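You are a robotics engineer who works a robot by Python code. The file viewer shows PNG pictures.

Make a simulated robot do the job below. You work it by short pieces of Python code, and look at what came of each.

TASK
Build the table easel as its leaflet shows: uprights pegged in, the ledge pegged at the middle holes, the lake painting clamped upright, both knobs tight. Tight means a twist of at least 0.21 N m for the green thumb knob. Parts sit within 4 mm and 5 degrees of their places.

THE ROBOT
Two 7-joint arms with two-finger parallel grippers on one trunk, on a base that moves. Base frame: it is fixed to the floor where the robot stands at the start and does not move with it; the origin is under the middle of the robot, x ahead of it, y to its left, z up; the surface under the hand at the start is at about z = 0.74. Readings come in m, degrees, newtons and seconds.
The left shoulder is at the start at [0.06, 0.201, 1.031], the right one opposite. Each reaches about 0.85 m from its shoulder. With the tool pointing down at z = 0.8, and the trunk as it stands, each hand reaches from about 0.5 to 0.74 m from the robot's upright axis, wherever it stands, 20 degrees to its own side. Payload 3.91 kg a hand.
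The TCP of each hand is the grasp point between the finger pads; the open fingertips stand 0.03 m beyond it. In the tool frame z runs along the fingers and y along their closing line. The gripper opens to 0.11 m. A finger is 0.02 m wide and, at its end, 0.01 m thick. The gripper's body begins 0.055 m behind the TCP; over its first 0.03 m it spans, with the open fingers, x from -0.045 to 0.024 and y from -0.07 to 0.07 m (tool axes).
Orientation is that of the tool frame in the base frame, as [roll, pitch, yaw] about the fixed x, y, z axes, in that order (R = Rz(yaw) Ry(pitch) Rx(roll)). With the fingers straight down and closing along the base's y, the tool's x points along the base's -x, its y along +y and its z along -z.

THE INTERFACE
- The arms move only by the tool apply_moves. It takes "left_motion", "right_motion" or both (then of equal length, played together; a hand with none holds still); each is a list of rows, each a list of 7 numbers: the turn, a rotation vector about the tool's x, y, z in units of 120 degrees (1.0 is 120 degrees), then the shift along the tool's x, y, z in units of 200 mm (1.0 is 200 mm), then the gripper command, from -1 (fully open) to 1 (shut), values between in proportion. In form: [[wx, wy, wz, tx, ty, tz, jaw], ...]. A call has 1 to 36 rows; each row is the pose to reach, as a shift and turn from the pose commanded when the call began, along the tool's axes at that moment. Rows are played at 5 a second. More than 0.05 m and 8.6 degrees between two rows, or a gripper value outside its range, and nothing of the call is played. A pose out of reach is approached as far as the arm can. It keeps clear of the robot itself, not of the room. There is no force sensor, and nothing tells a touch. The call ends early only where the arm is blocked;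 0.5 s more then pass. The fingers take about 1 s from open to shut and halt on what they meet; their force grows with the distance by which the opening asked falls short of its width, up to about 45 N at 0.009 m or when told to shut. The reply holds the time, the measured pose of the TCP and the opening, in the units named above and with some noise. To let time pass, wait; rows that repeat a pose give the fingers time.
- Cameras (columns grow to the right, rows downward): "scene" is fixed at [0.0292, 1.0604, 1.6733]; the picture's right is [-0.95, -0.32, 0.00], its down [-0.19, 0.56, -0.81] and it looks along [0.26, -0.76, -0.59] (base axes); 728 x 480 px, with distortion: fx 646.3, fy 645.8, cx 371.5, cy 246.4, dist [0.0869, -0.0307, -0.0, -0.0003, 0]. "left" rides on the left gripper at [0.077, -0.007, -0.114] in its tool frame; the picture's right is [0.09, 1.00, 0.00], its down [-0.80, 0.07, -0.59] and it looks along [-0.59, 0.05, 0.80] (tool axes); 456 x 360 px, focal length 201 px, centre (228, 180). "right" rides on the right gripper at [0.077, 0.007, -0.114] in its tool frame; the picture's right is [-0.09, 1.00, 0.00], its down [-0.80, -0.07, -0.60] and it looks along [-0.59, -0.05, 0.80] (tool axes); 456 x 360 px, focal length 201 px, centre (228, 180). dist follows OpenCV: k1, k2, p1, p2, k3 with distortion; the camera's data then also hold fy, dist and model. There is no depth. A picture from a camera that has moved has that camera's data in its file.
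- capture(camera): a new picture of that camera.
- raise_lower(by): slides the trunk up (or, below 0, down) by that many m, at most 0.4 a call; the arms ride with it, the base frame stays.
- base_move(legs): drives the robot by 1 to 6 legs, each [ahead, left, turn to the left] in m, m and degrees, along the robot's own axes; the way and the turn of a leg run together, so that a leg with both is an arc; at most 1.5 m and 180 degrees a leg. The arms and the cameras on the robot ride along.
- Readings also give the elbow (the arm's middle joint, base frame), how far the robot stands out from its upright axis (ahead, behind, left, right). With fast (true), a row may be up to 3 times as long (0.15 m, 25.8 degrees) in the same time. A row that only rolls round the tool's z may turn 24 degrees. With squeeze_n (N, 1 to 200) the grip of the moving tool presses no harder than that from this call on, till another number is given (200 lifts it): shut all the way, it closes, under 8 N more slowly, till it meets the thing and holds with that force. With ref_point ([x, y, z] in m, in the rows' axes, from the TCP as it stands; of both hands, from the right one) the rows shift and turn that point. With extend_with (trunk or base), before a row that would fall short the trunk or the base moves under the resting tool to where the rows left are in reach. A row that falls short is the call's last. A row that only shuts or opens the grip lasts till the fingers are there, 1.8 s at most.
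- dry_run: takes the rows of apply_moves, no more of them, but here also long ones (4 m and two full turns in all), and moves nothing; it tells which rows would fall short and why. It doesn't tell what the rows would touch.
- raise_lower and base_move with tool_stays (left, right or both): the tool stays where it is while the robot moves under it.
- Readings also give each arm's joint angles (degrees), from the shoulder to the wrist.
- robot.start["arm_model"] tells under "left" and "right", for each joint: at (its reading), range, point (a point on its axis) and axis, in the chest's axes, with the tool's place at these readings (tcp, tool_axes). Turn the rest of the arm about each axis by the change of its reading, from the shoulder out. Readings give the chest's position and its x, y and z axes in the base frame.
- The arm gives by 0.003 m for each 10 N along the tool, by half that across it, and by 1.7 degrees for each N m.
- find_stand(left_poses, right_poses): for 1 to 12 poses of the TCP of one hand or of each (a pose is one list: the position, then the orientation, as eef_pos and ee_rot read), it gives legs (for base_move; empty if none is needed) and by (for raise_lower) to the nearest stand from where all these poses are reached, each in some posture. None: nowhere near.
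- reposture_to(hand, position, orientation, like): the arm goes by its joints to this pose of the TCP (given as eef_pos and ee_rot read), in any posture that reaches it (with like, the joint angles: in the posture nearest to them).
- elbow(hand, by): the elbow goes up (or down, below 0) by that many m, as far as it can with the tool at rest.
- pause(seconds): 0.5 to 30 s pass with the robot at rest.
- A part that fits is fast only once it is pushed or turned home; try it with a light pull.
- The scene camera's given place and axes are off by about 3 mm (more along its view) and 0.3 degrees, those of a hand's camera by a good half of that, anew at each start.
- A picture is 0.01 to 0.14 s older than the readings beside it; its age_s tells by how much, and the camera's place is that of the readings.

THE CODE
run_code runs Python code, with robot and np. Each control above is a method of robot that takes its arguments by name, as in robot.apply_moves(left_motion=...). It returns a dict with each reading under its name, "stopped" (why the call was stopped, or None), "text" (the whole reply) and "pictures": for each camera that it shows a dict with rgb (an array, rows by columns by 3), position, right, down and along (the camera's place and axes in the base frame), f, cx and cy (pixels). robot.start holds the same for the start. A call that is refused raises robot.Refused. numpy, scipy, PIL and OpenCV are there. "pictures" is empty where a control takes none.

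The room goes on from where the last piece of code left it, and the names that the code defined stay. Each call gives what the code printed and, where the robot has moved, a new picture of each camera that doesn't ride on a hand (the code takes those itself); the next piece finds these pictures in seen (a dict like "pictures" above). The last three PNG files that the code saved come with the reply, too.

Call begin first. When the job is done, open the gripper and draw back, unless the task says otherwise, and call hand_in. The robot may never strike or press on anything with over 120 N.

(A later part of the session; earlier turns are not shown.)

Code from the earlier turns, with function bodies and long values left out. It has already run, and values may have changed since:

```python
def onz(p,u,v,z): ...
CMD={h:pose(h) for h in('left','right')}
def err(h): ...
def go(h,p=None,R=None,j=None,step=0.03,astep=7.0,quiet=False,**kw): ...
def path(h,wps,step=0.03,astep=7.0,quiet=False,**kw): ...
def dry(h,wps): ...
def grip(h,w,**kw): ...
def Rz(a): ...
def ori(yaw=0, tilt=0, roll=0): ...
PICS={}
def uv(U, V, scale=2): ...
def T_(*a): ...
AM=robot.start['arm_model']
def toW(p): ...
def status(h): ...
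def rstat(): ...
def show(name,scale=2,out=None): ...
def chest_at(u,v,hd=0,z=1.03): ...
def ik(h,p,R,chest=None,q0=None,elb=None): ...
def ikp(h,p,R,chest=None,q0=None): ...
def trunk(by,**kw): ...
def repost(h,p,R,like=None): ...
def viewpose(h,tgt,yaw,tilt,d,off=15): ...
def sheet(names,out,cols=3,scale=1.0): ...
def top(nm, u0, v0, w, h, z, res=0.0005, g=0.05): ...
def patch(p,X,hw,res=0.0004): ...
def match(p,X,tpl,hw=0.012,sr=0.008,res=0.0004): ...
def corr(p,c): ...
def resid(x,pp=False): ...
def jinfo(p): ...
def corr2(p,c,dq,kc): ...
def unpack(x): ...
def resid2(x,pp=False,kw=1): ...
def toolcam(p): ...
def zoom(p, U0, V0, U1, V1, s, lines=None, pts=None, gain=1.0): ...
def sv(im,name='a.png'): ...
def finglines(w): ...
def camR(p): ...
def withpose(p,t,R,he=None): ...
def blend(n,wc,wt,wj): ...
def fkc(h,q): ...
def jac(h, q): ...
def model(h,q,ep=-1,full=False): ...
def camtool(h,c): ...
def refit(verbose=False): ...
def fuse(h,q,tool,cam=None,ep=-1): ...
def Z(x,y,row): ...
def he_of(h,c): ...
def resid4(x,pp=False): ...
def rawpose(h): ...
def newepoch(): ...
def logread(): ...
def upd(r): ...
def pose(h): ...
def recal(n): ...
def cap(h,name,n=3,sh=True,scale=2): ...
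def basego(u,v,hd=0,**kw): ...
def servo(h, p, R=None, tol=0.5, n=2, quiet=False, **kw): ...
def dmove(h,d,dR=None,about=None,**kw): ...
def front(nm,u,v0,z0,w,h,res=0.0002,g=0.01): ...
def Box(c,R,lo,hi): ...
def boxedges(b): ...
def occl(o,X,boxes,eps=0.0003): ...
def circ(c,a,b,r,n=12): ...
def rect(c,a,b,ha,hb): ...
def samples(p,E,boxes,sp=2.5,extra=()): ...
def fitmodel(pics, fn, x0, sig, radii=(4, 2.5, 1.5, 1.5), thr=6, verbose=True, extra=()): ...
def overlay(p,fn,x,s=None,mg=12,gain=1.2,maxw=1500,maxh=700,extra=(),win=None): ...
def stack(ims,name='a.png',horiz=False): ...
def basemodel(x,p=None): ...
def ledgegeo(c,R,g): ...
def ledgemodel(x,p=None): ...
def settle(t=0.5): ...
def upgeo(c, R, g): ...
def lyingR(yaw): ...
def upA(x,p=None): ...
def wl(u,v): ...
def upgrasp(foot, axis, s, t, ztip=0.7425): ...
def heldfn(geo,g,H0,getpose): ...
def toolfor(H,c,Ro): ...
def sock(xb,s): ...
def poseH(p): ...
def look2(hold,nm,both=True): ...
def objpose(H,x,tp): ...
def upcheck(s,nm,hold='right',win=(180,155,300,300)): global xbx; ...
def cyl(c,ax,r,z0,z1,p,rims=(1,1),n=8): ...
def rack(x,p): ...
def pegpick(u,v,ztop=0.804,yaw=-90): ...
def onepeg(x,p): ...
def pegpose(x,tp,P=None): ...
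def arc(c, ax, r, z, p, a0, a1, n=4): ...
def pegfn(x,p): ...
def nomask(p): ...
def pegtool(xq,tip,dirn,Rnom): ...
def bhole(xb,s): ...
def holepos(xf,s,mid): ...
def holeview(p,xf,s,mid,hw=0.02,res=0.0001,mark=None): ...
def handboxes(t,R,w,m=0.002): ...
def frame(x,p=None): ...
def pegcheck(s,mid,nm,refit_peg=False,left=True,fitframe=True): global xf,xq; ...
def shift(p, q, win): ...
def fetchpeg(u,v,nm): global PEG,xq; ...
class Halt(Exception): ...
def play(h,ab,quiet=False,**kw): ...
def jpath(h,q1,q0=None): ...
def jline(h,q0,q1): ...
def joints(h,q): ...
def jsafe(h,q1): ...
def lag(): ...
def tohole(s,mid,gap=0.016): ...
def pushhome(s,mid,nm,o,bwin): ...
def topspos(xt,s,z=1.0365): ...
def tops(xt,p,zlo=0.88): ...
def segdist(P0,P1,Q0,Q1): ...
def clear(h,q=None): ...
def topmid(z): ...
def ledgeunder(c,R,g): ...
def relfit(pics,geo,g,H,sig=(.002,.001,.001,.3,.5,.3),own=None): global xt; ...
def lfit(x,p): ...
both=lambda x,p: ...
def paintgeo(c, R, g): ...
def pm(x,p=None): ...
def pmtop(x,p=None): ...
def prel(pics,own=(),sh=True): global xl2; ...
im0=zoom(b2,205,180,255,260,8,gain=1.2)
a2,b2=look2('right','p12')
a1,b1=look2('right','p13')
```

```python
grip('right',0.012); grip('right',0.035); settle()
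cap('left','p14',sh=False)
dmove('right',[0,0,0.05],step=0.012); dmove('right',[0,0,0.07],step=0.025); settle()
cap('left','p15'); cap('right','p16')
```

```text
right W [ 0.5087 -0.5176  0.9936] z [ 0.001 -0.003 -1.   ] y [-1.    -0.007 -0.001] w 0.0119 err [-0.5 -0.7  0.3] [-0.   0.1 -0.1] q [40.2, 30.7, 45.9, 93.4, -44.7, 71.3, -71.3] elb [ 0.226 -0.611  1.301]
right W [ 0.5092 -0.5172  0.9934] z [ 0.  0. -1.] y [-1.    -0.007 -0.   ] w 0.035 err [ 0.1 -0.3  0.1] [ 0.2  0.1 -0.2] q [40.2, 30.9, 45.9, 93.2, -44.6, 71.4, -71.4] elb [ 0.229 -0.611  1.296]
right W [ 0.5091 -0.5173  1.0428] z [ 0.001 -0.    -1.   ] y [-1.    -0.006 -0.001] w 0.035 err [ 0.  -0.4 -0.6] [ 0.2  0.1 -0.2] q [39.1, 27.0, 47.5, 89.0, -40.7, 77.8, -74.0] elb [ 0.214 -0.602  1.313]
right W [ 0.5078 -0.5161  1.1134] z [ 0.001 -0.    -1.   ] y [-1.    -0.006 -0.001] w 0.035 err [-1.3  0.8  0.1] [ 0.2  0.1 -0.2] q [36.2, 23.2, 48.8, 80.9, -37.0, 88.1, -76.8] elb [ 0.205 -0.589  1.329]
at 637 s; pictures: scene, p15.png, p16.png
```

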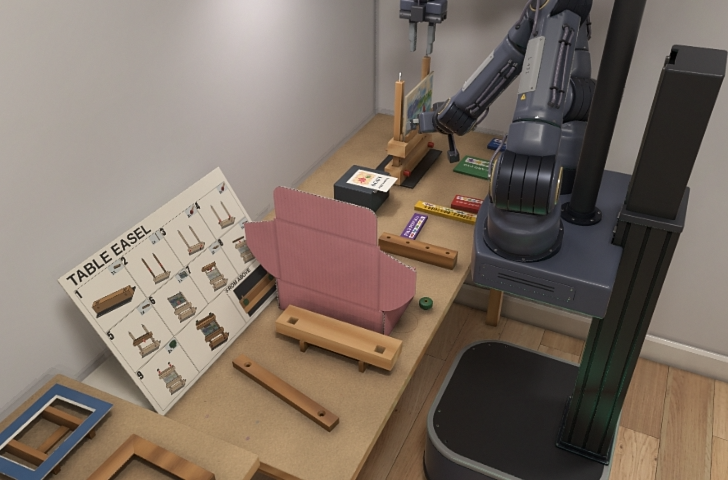

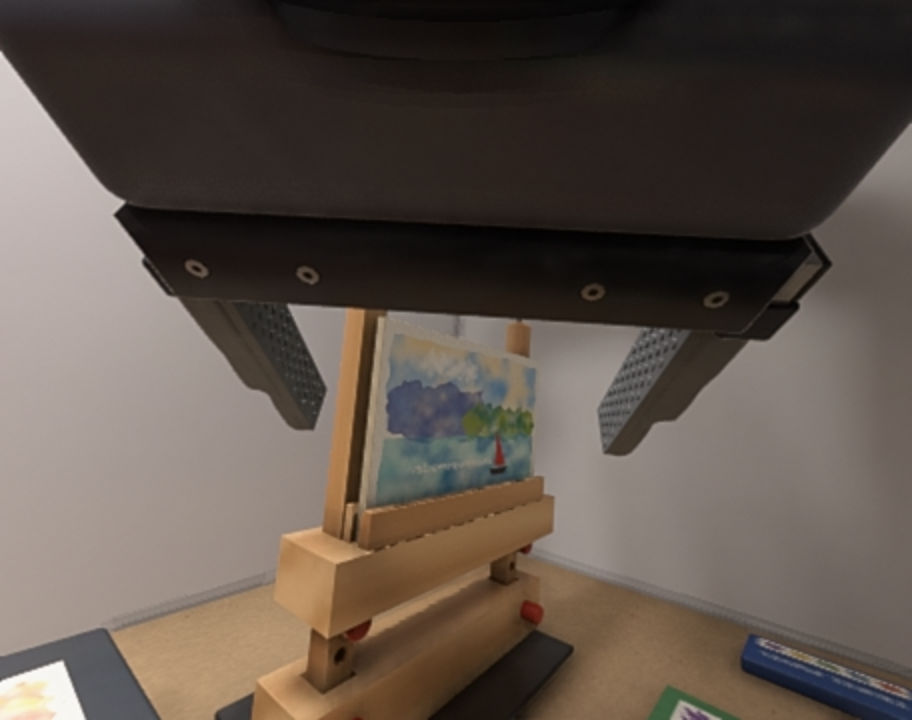

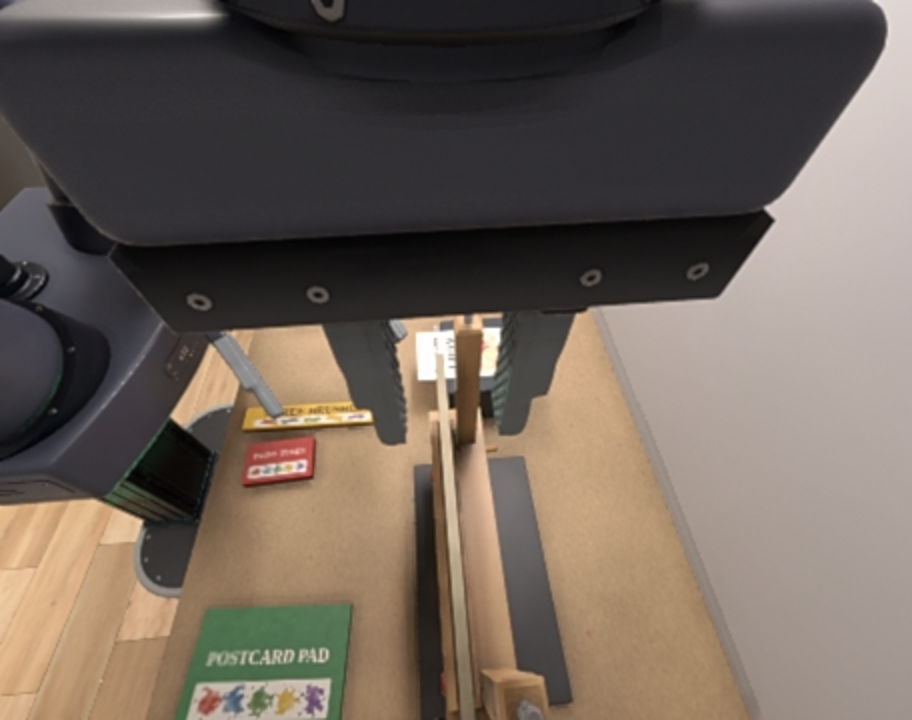

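```python
path('left',[(np.array([0.43,-0.30,0.99]),ori(-65,55),None),(np.array([0.45,-0.18,1.06]),ori(-55,35),None),(np.array([0.45,-0.03,1.15]),ori(-20,15),None)])
path('right',[(np.array([0.47,-0.50,1.15]),ori(90,0),None),(np.array([0.43,-0.42,1.16]),ori(90,0),None)])
rstat(); print(AM['right']['range'])
sc=cap('scene','sc20',sh=False)
for px in[(258,458),(55,372),(377,480),(470,290),(240,480)]: print(px,onz(sc,*px,0.74),onz(sc,*px,0.80))
sv(zoom(sc,200,170,460,440,4,gain=1.1),'a.png')
```

```text
left W [ 0.4519 -0.0316  1.1522] z [ 0.243 -0.087 -0.966] y [0.343 0.939 0.001] w 0.1101 err [ 1.9 -1.6  2.2] [ 0.1  0.  -0.1] q [-85.0, 43.7, -106.9, 100.2, 34.0, 75.0, -46.1] elb [ 0.119 -0.137  1.378]
right W [ 0.4322 -0.4196  1.1576] z [ 0.001 -0.002 -1.   ] y [-1.     0.002 -0.001] w 0.035 err [ 2.2  0.4 -2.4] [-0.1 -0.1 -0.1] q [32.2, 10.9, 55.6, 92.7, -27.5, 89.7, -64.2] elb [ 0.152 -0.556  1.362]
robot W [ 0.0404 -0.2069] 0.0 chest z 1.0645 [-0.509, 0.081] [0.454, 0.287, 0.287, 0.425]
[[-129.0, 129.0], [-84.0, 118.0], [-147.0, 147.0], [2.0, 152.0], [-164.0, 164.0], [-115.0, 115.0], [-172.0, 172.0]]
(258, 458) [0.3733 0.5249 0.74  ] [0.3437 0.5591 0.8   ]
(55, 372) [0.8301 0.5216 0.74  ] [0.7712 0.556  0.8   ]
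(377, 480) [0.1748 0.4784 0.74  ] [0.1579 0.5156 0.8   ]
(470, 290) [ 0.1875 -0.0462  0.74  ] [0.1698 0.0247 0.8   ]
(240, 480) [0.3767 0.5718 0.74  ] [0.3469 0.603  0.8   ]
at 642 s; pictures: scene, a.png
```

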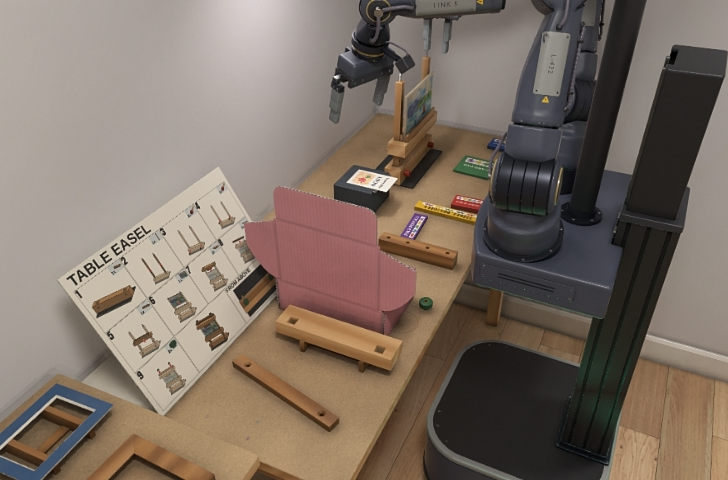

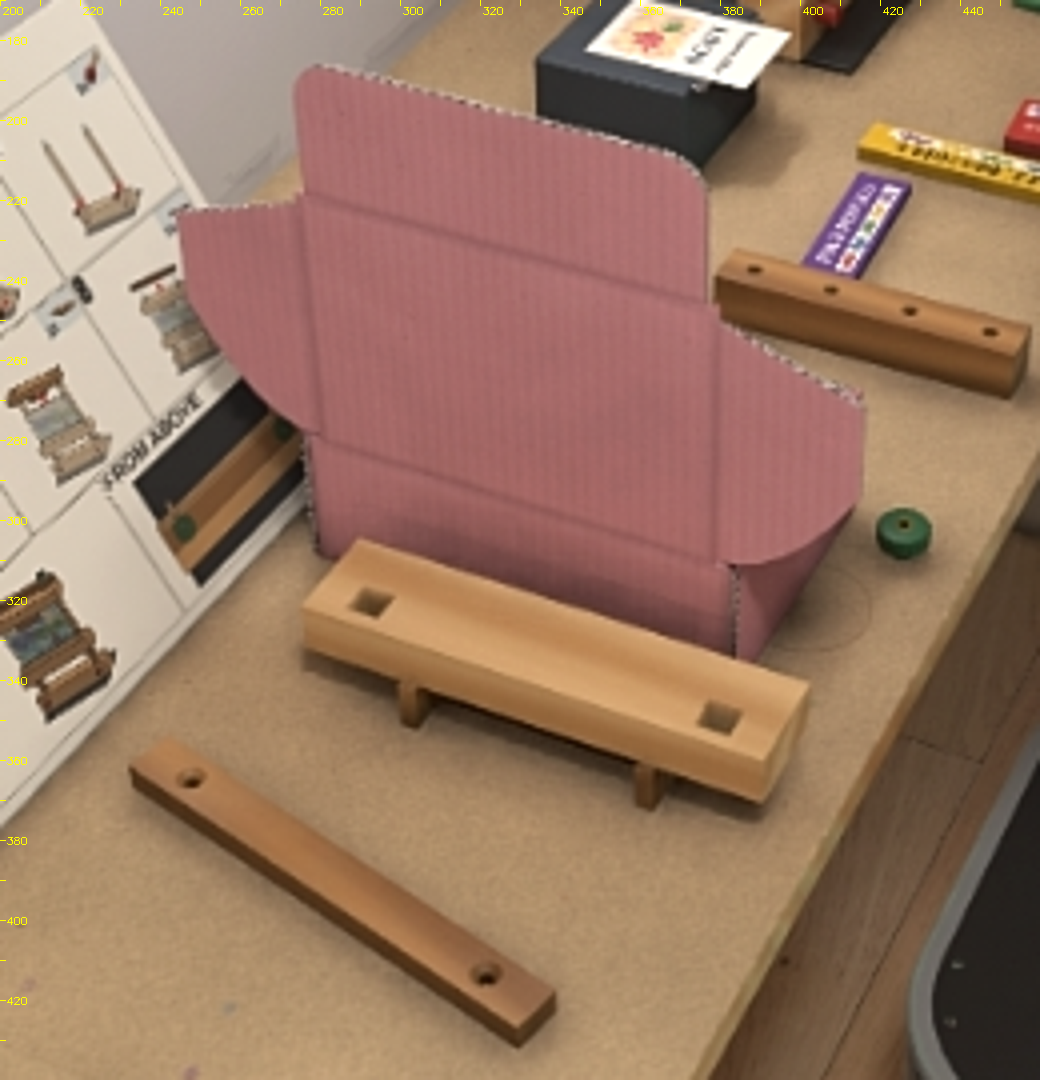

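```python
basego(-0.06,-0.207); basego(-0.06,0.15)
status('left'); status('right')
cap('left','c0'); cap('right','c0r')
```

```text
(new stand)
robot W [-0.0596 -0.2068] 0.0 chest z 1.0648 [-0.509, 0.081] [0.454, 0.287, 0.287, 0.425]
(new stand)
robot W [-0.0636  0.1534] 0.1 chest z 1.0649 [-0.509, 0.081] [0.454, 0.287, 0.287, 0.426]
left W [0.3514 0.3303 1.152 ] z [ 0.243 -0.087 -0.966] y [0.342 0.94  0.002] w 0.1101 err [0. 0. 0.] [0. 0. 0.] q [-84.9, 43.7, -106.8, 100.2, 34.0, 74.9, -46.1] elb [0.017 0.225 1.375]
right W [ 0.3325 -0.0586  1.1577] z [ 0.001  0.    -1.   ] y [-1.     0.001 -0.001] w 0.035 err [0. 0. 0.] [0. 0. 0.] q [32.3, 10.9, 55.6, 92.6, -27.4, 89.7, -64.3] elb [ 0.046 -0.191  1.368]
at 646 s; pictures: scene, c0.png, c0r.png
```

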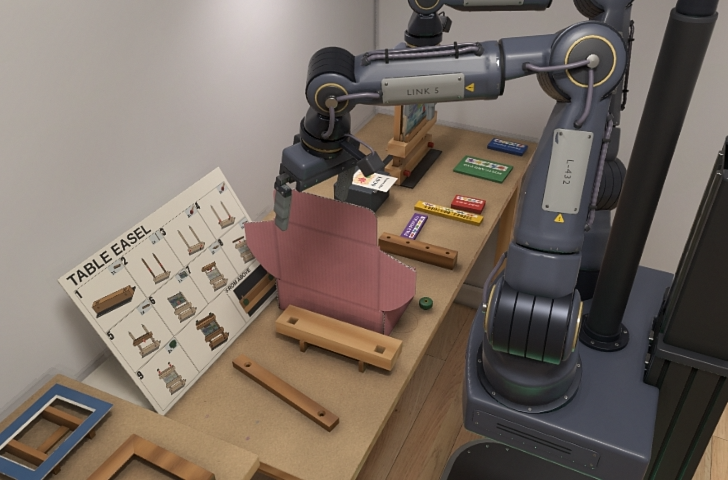

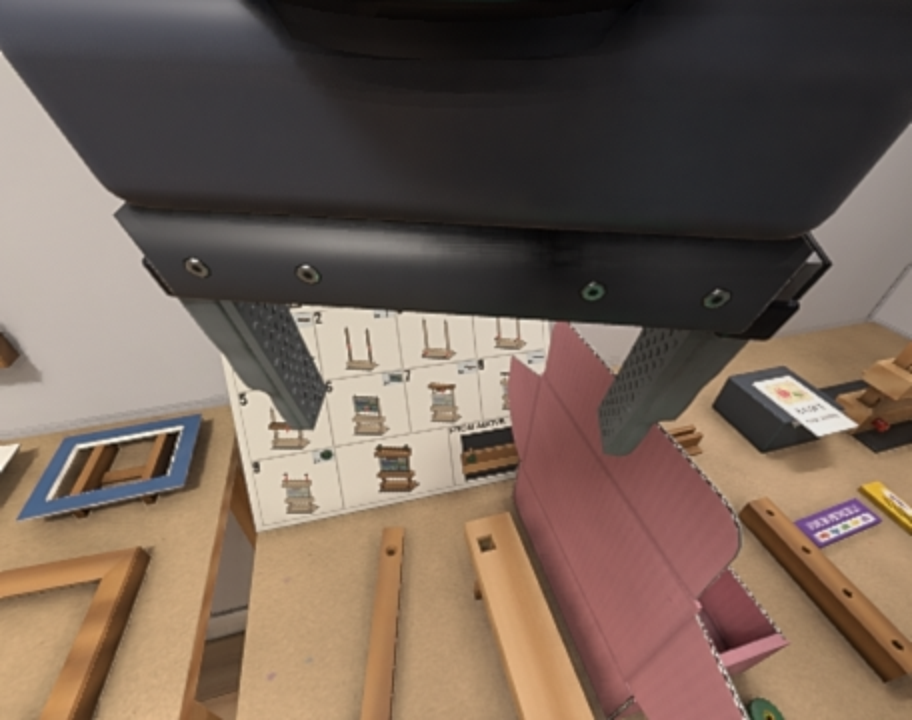

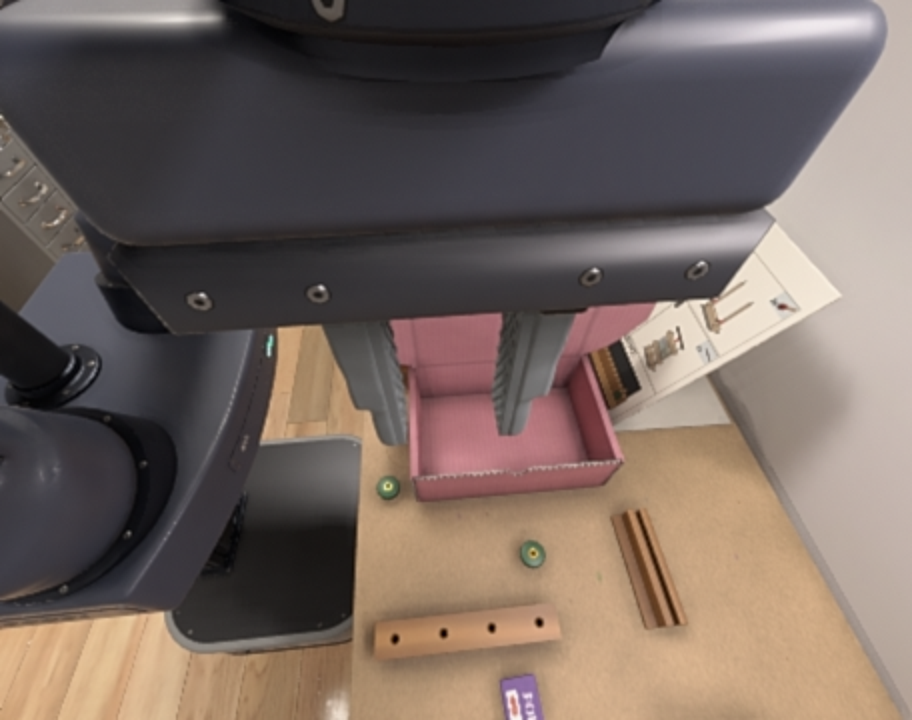

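```python
go('left',np.array([0.31,0.24,1.14]),ori(0,0)); settle(); cap('left','c1')
go('left',np.array([0.36,0.36,1.12]),ori(-10,0))
q=ikp('left',[0.36,0.40,1.12],ori(-10,0),q0=[-30,15,-50,100,25,80,0])
```

```text
left W [0.3077 0.239  1.1408] z [-0.001  0.002 -1.   ] y [0.004 1.    0.002] w 0.1101 err [-2.3 -1.   0.8] [ 0.1  0.  -0.2] q [-87.3, 58.0, -103.7, 95.9, 37.0, 92.7, -17.2] elb [0.006 0.15  1.332]
left W [0.359  0.3596 1.1217] z [-0.001 -0.003 -1.   ] y [ 0.175  0.984 -0.003] w 0.1101 err [-1.  -0.4  1.7] [-0.2  0.1 -0.1] q [-69.1, 48.2, -98.4, 93.0, 30.3, 84.6, -38.7] elb [0.084 0.212 1.356]
left err 0.0 q [-46.  15. -47.  92.  -9.  78.  -8.] elbow [0.055 0.411 1.392] wrist [0.36  0.4   1.325]
at 650 s; pictures: scene, c1.png
```

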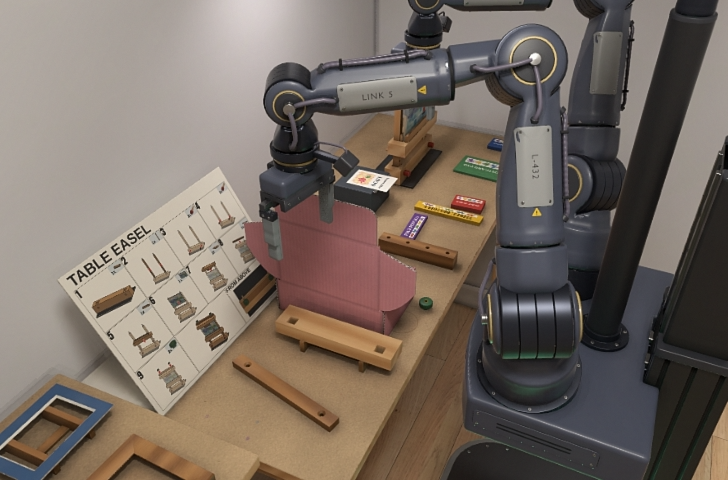

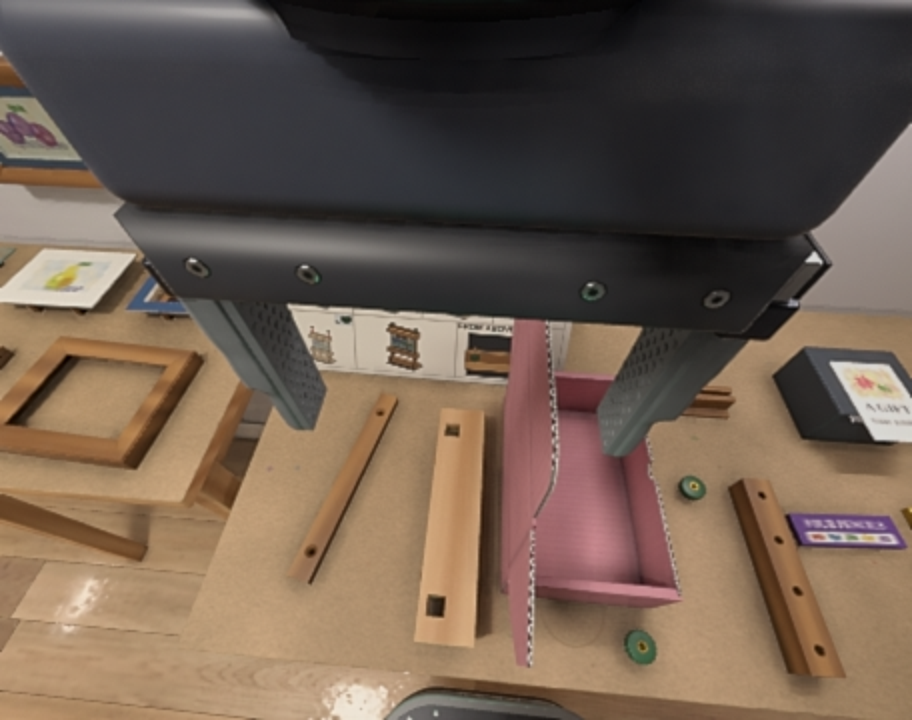

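```python
repost('left',[0.36,0.42,1.12],ori(-10,0),like=[-28,18,-45,92,22,80,-8])
go('left',np.array([0.33,0.34,1.0]),ori(-10,0)); settle(); cap('left','c2')
stack([zoom('c0',220,150,400,360,4,gain=1.2),zoom('c1',190,150,330,360,4,gain=1.2)],'a.png',True)
```

```text
left W [0.3598 0.4187 1.1203] z [-0.    -0.001 -1.   ] y [ 0.179  0.984 -0.002] w 0.1101 err [0. 0. 0.] [0. 0. 0.] q [-41.3, 13.3, -44.1, 91.9, -10.9, 77.9, -10.1] elb [0.055 0.419 1.39 ]
left W [0.3288 0.342  0.9994] z [-0.002 -0.001 -1.   ] y [ 0.171  0.985 -0.001] w 0.1101 err [-1.2  2.  -0.6] [-0.1  0.1  0.2] q [-43.5, 20.5, -39.8, 112.5, -8.6, 53.7, 0.7] elb [0.082 0.389 1.388]
at 655 s; pictures: scene, c2.png, a.png
```

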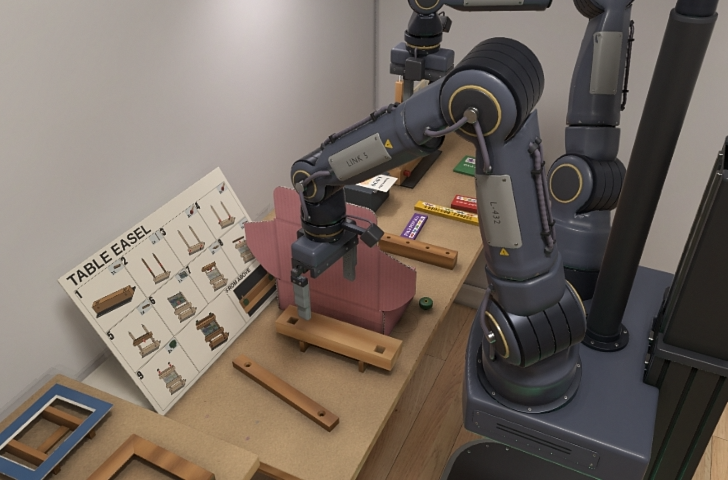

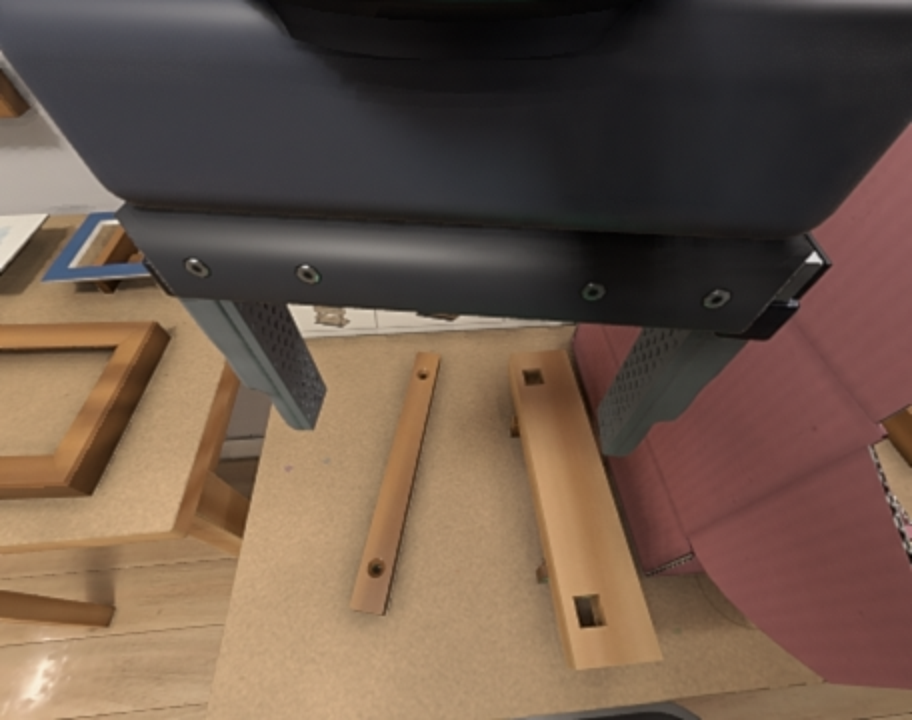

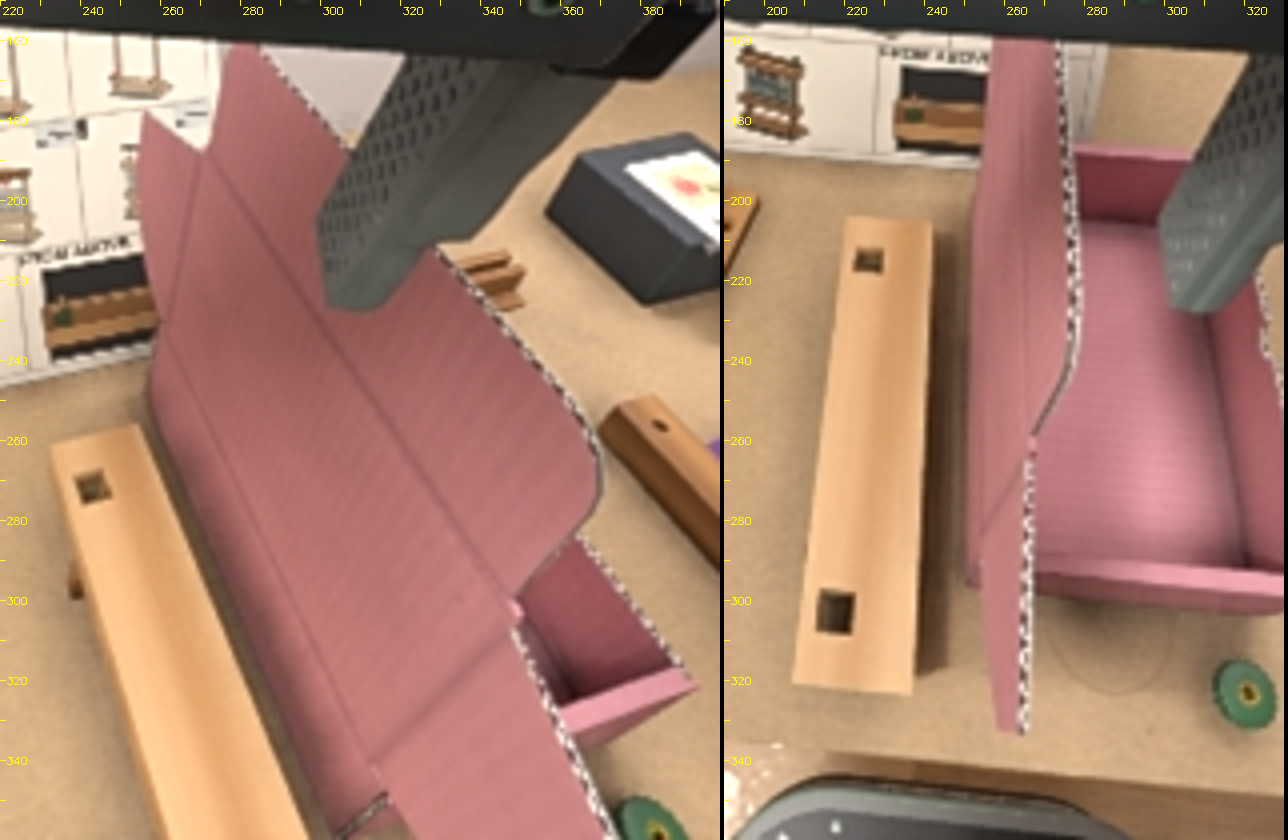

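```python
print('crease near',T_('c0',695,600,'c1',533,518,'c2',880,422))
print('hinge near',T_('c0',632,696,'c2',692,553))
print('bottom near',T_('c1',502,592,'c2',645,573))
print('crease far',T_('c0',542,376,'sc20',551,437))
print('flap corner',T_('c1',526,666,'sc20',830,540))
print('flap corner far',T_('c0',513,355,'sc20',489,444))
print('clamp corners',T_('c1',415,640,'c2',575,668),T_('c1',474,646,'c2',663,660),T_('c1',441,408,'c2',511,353),T_('c1',484,410,'c2',565,350),sep='\n')
print('bar holes',T_('c1',311,551,'c2',376,568),T_('c1',380,410,'c2',422,374),sep='\n')
def clampgeo(c,R,g):
    # c: on the top face between the holes; R[:,0] front (lip side)
    hl,back,fr,ht,sp,hs=g[:6]; a,b,z=R.T
    B=[Box(c,R,[-back,-hl,-ht],[fr,hl,0])]
    E=boxedges(B[0])
    for s in(1,-1): E+=rect(c+b*s*sp,a,b,hs,hs)
    return E,B
def cm(x,p=None): return clampgeo(np.array(x[:3]),Rz(x[3]),x[4:])
xc=fitmodel(['c0','c1','c2'],cm,[0.364,0.261,0.798,-90,0.125,0.018,0.0336,0.025,0.095,0.0094],[.005,.005,.004,3,.001,.001,.001,.004,0,.0005],radii=(6,4,2.5,1.5)); print(xc)
stack([overlay(n,cm,xc,maxw=500,maxh=900) for n in('c0','c1','c2')],'a.png',True)
```

```text
crease near (array([0.3087, 0.1908, 0.9835]), [0.0003, 0.0004, 0.0003])
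hinge near (array([0.2953, 0.191 , 0.8275]), [0.0002, 0.0002])
bottom near (array([0.2951, 0.1889, 0.7417]), [0.0011, 0.0011])
crease far (array([0.5248, 0.1911, 0.9795]), [0.0001, 0.0001])
flap corner (array([0.2315, 0.1926, 0.9519]), [0.0007, 0.0007])
flap corner far (array([0.6024, 0.1882, 0.9474]), [0.0001, 0.0001])
clamp corners
(array([0.2413, 0.2745, 0.7928]), [0.0001, 0.0001])
(array([0.2411, 0.2189, 0.7969]), [0.0001, 0.0001])
(array([0.4875, 0.2762, 0.8014]), [0.0001, 0.0001])
(array([0.4917, 0.2204, 0.7959]), [0.0005, 0.0005])
bar holes
(array([0.3151, 0.4087, 0.7555]), [0.0004, 0.0004])
(array([0.5035, 0.3665, 0.7534]), [0.0005, 0.0005])
fit n/med [(150, 0.07), (226, 0.12), (238, 0.15)]
[  0.3655   0.2583   0.7964 -89.7636   0.1251   0.0174   0.0396   0.       0.095    0.0088]
at 655 s; pictures: a.png
```

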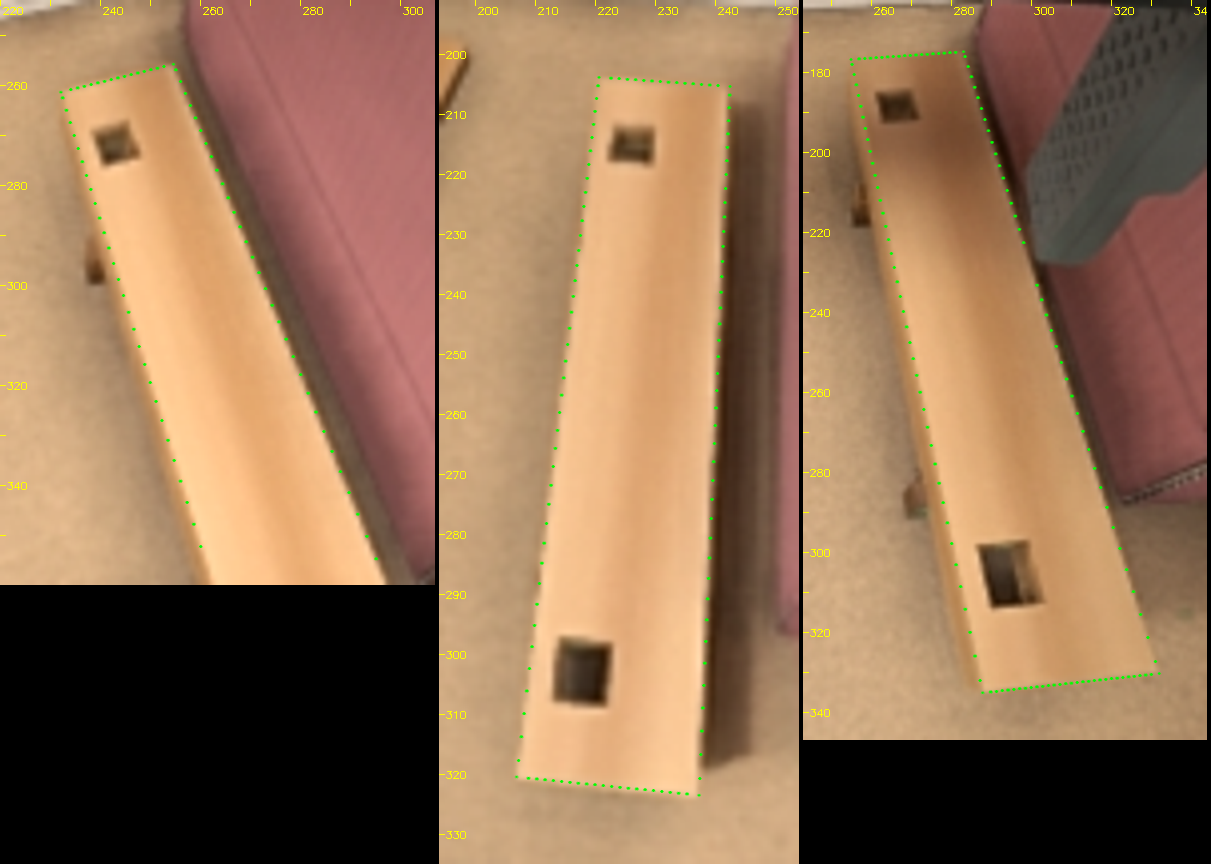

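```python
q=ikp('left',[0.30,0.42,0.92],ori(-40,25)); q=ikp('left',[0.27,0.37,0.81],ori(-55,50),q0=q)
dry('left',[(np.array([0.30,0.42,0.92]),ori(-40,25),None),(np.array([0.27,0.37,0.81]),ori(-55,50),None)])
```

```text
left err 0.0 q [  8.  13. -15. 131.  23.  19. -86.] elbow [0.067 0.48  1.37 ] wrist [0.234 0.476 1.106]
left err 0.0 q [  82.   56.   44.  132.    2.    3. -115.] elbow [0.034 0.683 1.147] wrist [0.18  0.499 0.942]
every row is in reach
at 655 s; pictures: scene
```

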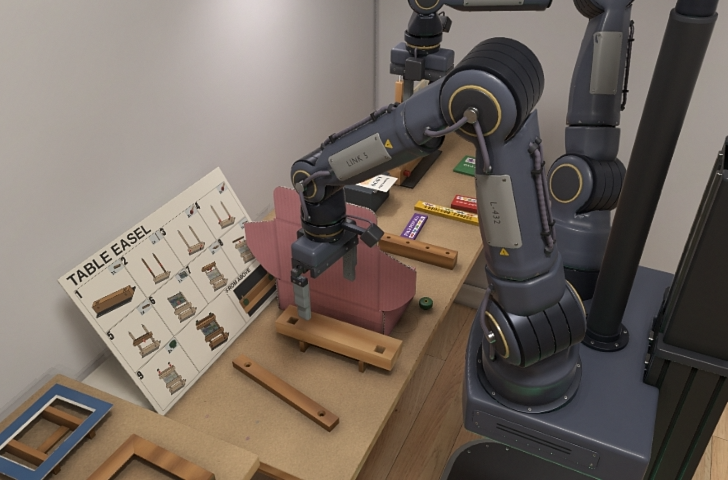

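```python
for px in[(728,480),(728,380),(600,480)]: print(px,onz(PICS['sc20'],*px,0.0))
for U,V in[(80,255),(50,275),(5,290),(10,700),(170,700)]: print((U,V),onz(PICS['c0r'],*uv(U,V),0.0))
for U,V in[(5,265),(50,235),(65,212),(5,500)]: print((U,V),onz(PICS['p3'],*uv(U,V),0.0))
for U,V in[(5,700),(140,555),(5,560)]: print((U,V),onz(PICS['c1'],*uv(U,V),0.0))
```

```text
(728, 480) [-0.526  -0.4239  0.    ]
(728, 380) [-0.5186 -0.8412  0.    ]
(600, 480) [-0.2    -0.2617  0.    ]
(80, 255) [-1.3495  1.5968  0.    ]
(50, 275) [-1.4218  1.459   0.    ]
(5, 290) [-1.5725  1.3722  0.    ]
(10, 700) [-0.7518 -0.122   0.    ]
(170, 700) [-0.3669 -0.1572  0.    ]
(5, 265) [-1.1653  1.2278  0.    ]
(50, 235) [-1.0842  1.4185  0.    ]
(65, 212) [-1.1037  1.5927  0.    ]
(5, 500) [-0.6144  0.2311  0.    ]
(5, 700) [0.0572 1.3059 0.    ]
(140, 555) [0.3887 1.1587 0.    ]
(5, 560) [0.3436 1.5352 0.    ]
at 655 s; pictures: none, as the robot has not moved
```

```python
basego(-0.30,0.10)
status('left')
q=ikp('left',[0.13,0.28,0.90],ori(0,30)); q=ikp('left',[0.17,0.26,0.79],ori(0,52),q0=q)
path('left',[(np.array([0.13,0.28,0.90]),ori(0,30),None),(np.array([0.17,0.255,0.785]),ori(0,52),None)]); settle(); cap('left','c3')
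sv(zoom('c3',170,160,290,260,9,gain=1.3),'a.png')
```

```text
(new stand)
robot W [-0.2921  0.0995] -0.2 chest z 1.0641 [-0.508, 0.082] [0.453, 0.287, 0.299, 0.425]
left W [0.103  0.2876 0.9996] z [ 0.001  0.002 -1.   ] y [0.173 0.985 0.002] w 0.1101 err [0. 0. 0.] [0. 0. 0.] q [-43.7, 20.4, -39.9, 112.6, -8.9, 53.6, 1.1] elb [-0.144  0.338  1.39 ]
left err 0.0 q [-42.  35. -43. 133.  -1.  -9.   7.] elbow [-0.087  0.274  1.368] wrist [0.027 0.28  1.078]
left err 0.0 q [-30.  72. -32. 128.   7. -60.  15.] elbow [0.046 0.189 1.218] wrist [0.008 0.26  0.916]
left W [0.1702 0.2533 0.7837] z [ 0.787 -0.003 -0.616] y [0.004 1.    0.001] w 0.1101 err [ 0.2 -1.7 -1.3] [ 0.   0.1 -0.2] q [-33.7, 75.3, -34.0, 127.6, 7.9, -60.0, 20.0] elb [0.04  0.162 1.208]
at 660 s; pictures: scene, c3.png, a.png
```

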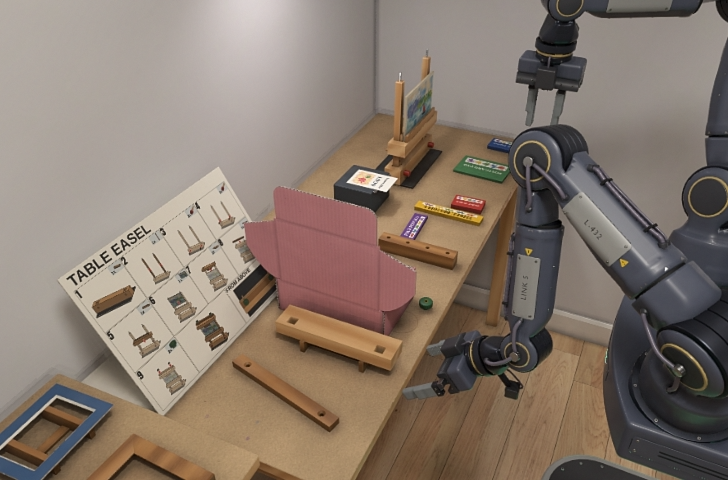

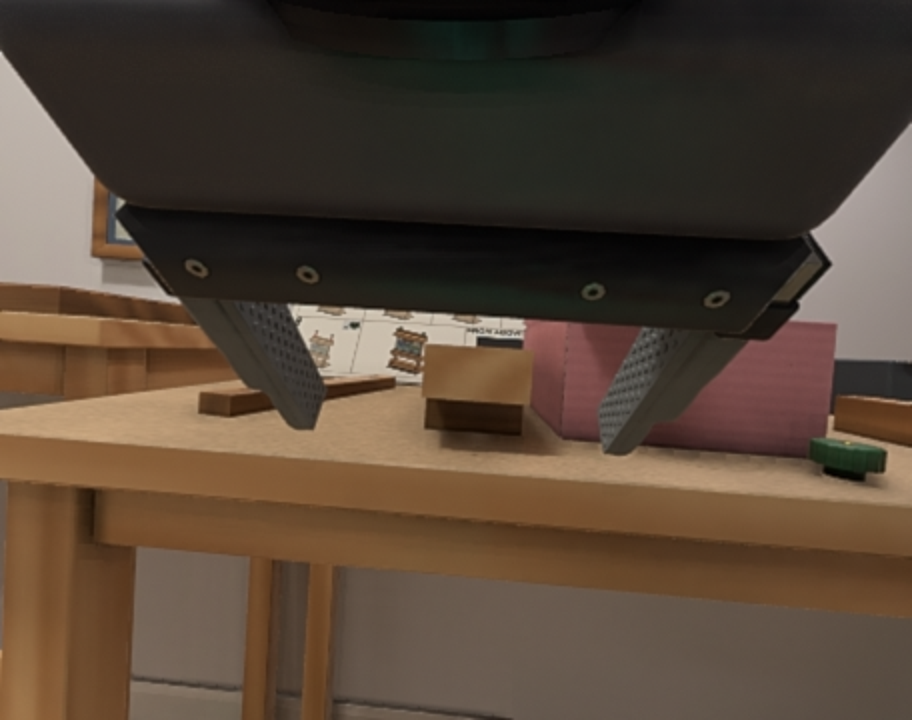

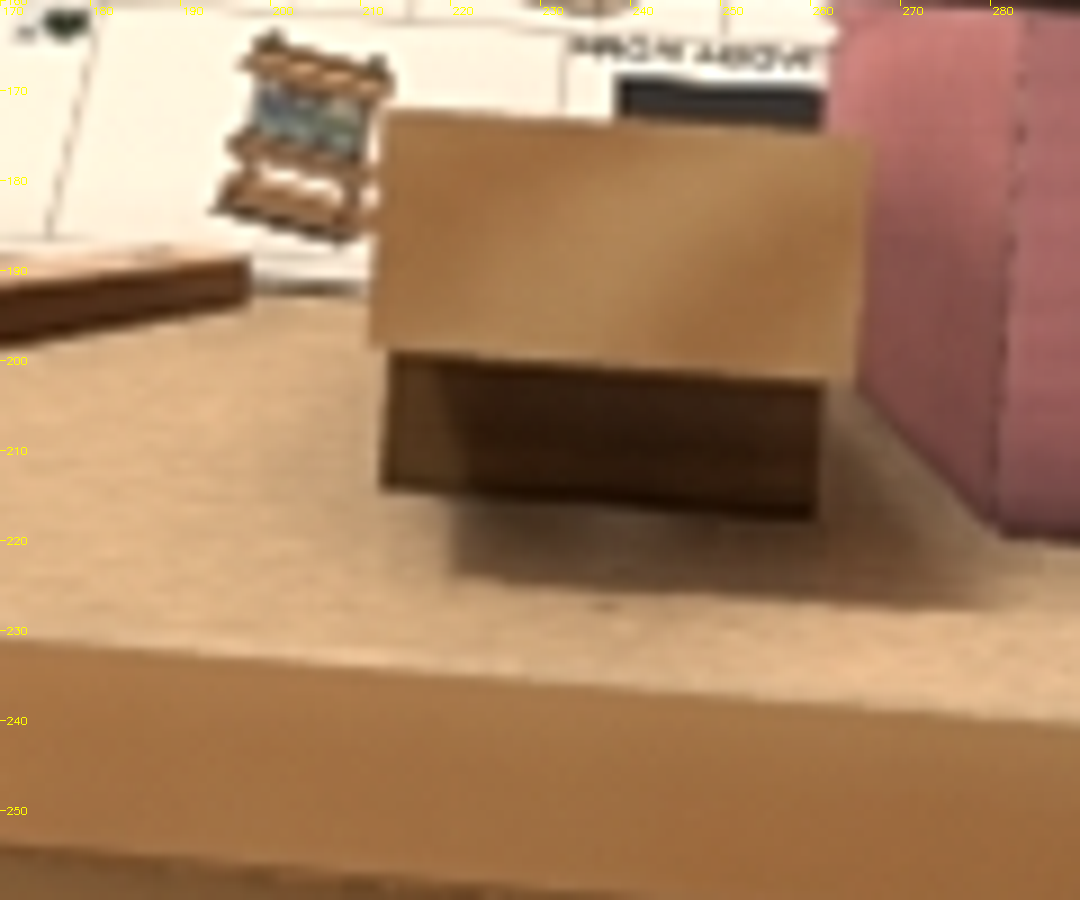

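```python
q=ikp('left',[0.17,0.34,0.82],ori(-20,52)); q=ikp('left',[0.26,0.39,0.81],ori(-55,58),q0=q)
path('left',[(np.array([0.17,0.33,0.82]),ori(-20,52),None),(np.array([0.27,0.385,0.82]),ori(-55,60),None)]); settle(); cap('left','c4')
sv(zoom('c4',150,160,330,280,7,gain=1.6),'a.png')
```

```text
left err 0.0 q [-16.  65. -50. 127. -39. -70.  20.] elbow [0.062 0.272 1.23 ] wrist [0.018 0.395 0.946]
left err 0.0 q [  0.  74. -58.  86. -75. -86.  32.] elbow [0.093 0.337 1.153] wrist [0.16  0.532 0.919]
left W [0.2707 0.3837 0.8187] z [ 0.493 -0.713 -0.499] y [ 0.821  0.571 -0.003] w 0.1101 err [ 0.7 -1.3 -1.3] [-0.2  0.1 -0.2] q [1.4, 71.4, -54.4, 84.9, -76.9, -84.9, 33.0] elb [0.09  0.346 1.163]
at 663 s; pictures: scene, c4.png, a.png
```

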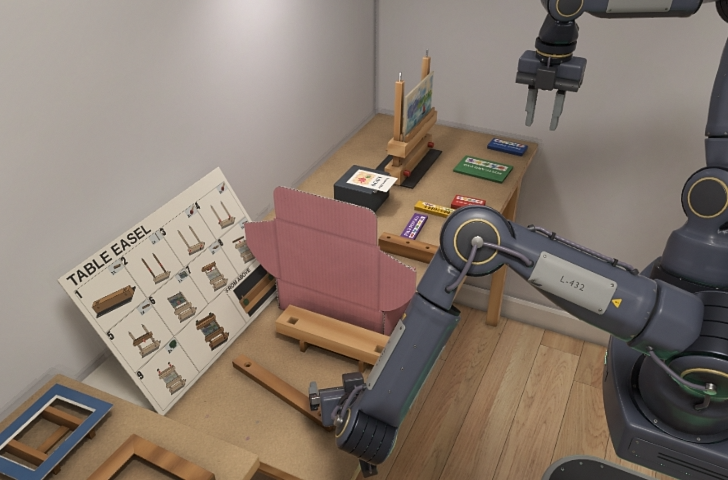

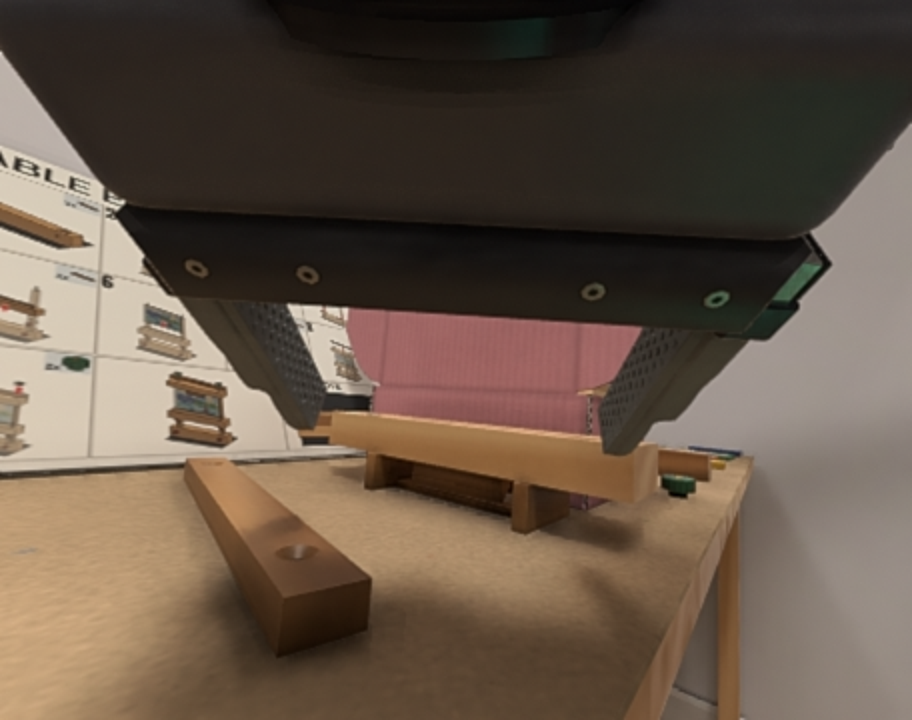

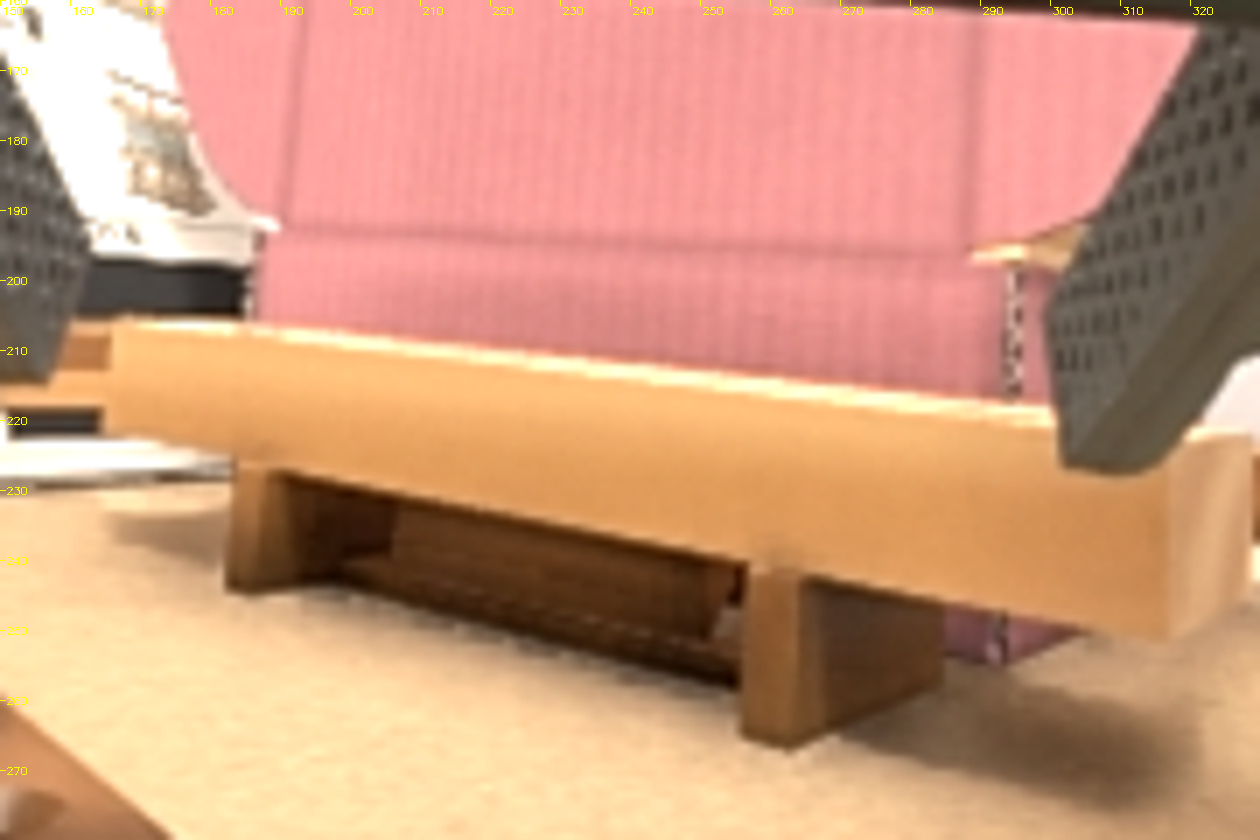

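```python
path('left',[(np.array([0.20,0.35,0.87]),ori(-30,50),None),(np.array([0.14,0.31,0.95]),ori(-5,25),None),(np.array([0.11,0.30,1.14]),ori(0,0),None)])
p,R=CMD['right']; go('right',p,ori(0,0)); grip('right',0.081,squeeze_n=200)
basego(-0.29,0.62); basego(-0.10,0.62); status('right'); status('left')
cap('right','c5')
```

```text
left W [0.1122 0.3002 1.1412] z [-0.001 -0.001 -1.   ] y [ 0.001  1.    -0.001] w 0.1101 err [2.2 0.2 1.2] [-0.1  0.1 -0. ] q [-72.0, 54.6, -108.9, 94.2, -144.4, -91.6, 145.4] elb [-0.146  0.126  1.336]
right W [ 0.1039 -0.1117  1.1563] z [-0.002  0.002 -1.   ] y [0.001 1.    0.002] w 0.035 err [-0.6  0.1 -1.6] [ 0.1  0.1 -0.1] q [21.8, 8.7, 42.3, 92.9, -24.5, 88.3, 22.8] elb [-0.185 -0.232  1.374]
right W [ 0.1043 -0.1118  1.1572] z [-0.004  0.003 -1.   ] y [0.002 1.    0.003] w 0.0808 err [-0.2  0.  -0.7] [ 0.2  0.2 -0.1] q [21.7, 8.8, 42.3, 92.6, -24.5, 88.6, 22.8] elb [-0.187 -0.233  1.374]
(new stand)
robot W [-0.2874  0.631 ] -1.2 chest z 1.0647 [-0.509, 0.081] [0.456, 0.287, 0.291, 0.41]
(new stand)
robot W [-0.1033  0.6174] -0.1 chest z 1.0649 [-0.509, 0.081] [0.455, 0.287, 0.292, 0.41]
right W [0.2911 0.4046 1.1586] z [-0.004  0.002 -1.   ] y [0.003 1.    0.002] w 0.0808 err [0. 0. 0.] [0. 0. 0.] q [21.7, 8.8, 42.3, 92.6, -24.5, 88.6, 22.8] elb [0.006 0.286 1.371]
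left W [0.3006 0.8163 1.1419] z [ 0.001 -0.    -1.   ] y [ 0.004  1.    -0.   ] w 0.1101 err [0. 0. 0.] [0. 0. 0.] q [-72.0, 54.6, -108.8, 94.1, -144.4, -91.5, 145.4] elb [0.042 0.64  1.338]
at 676 s; pictures: scene, c5.png
```

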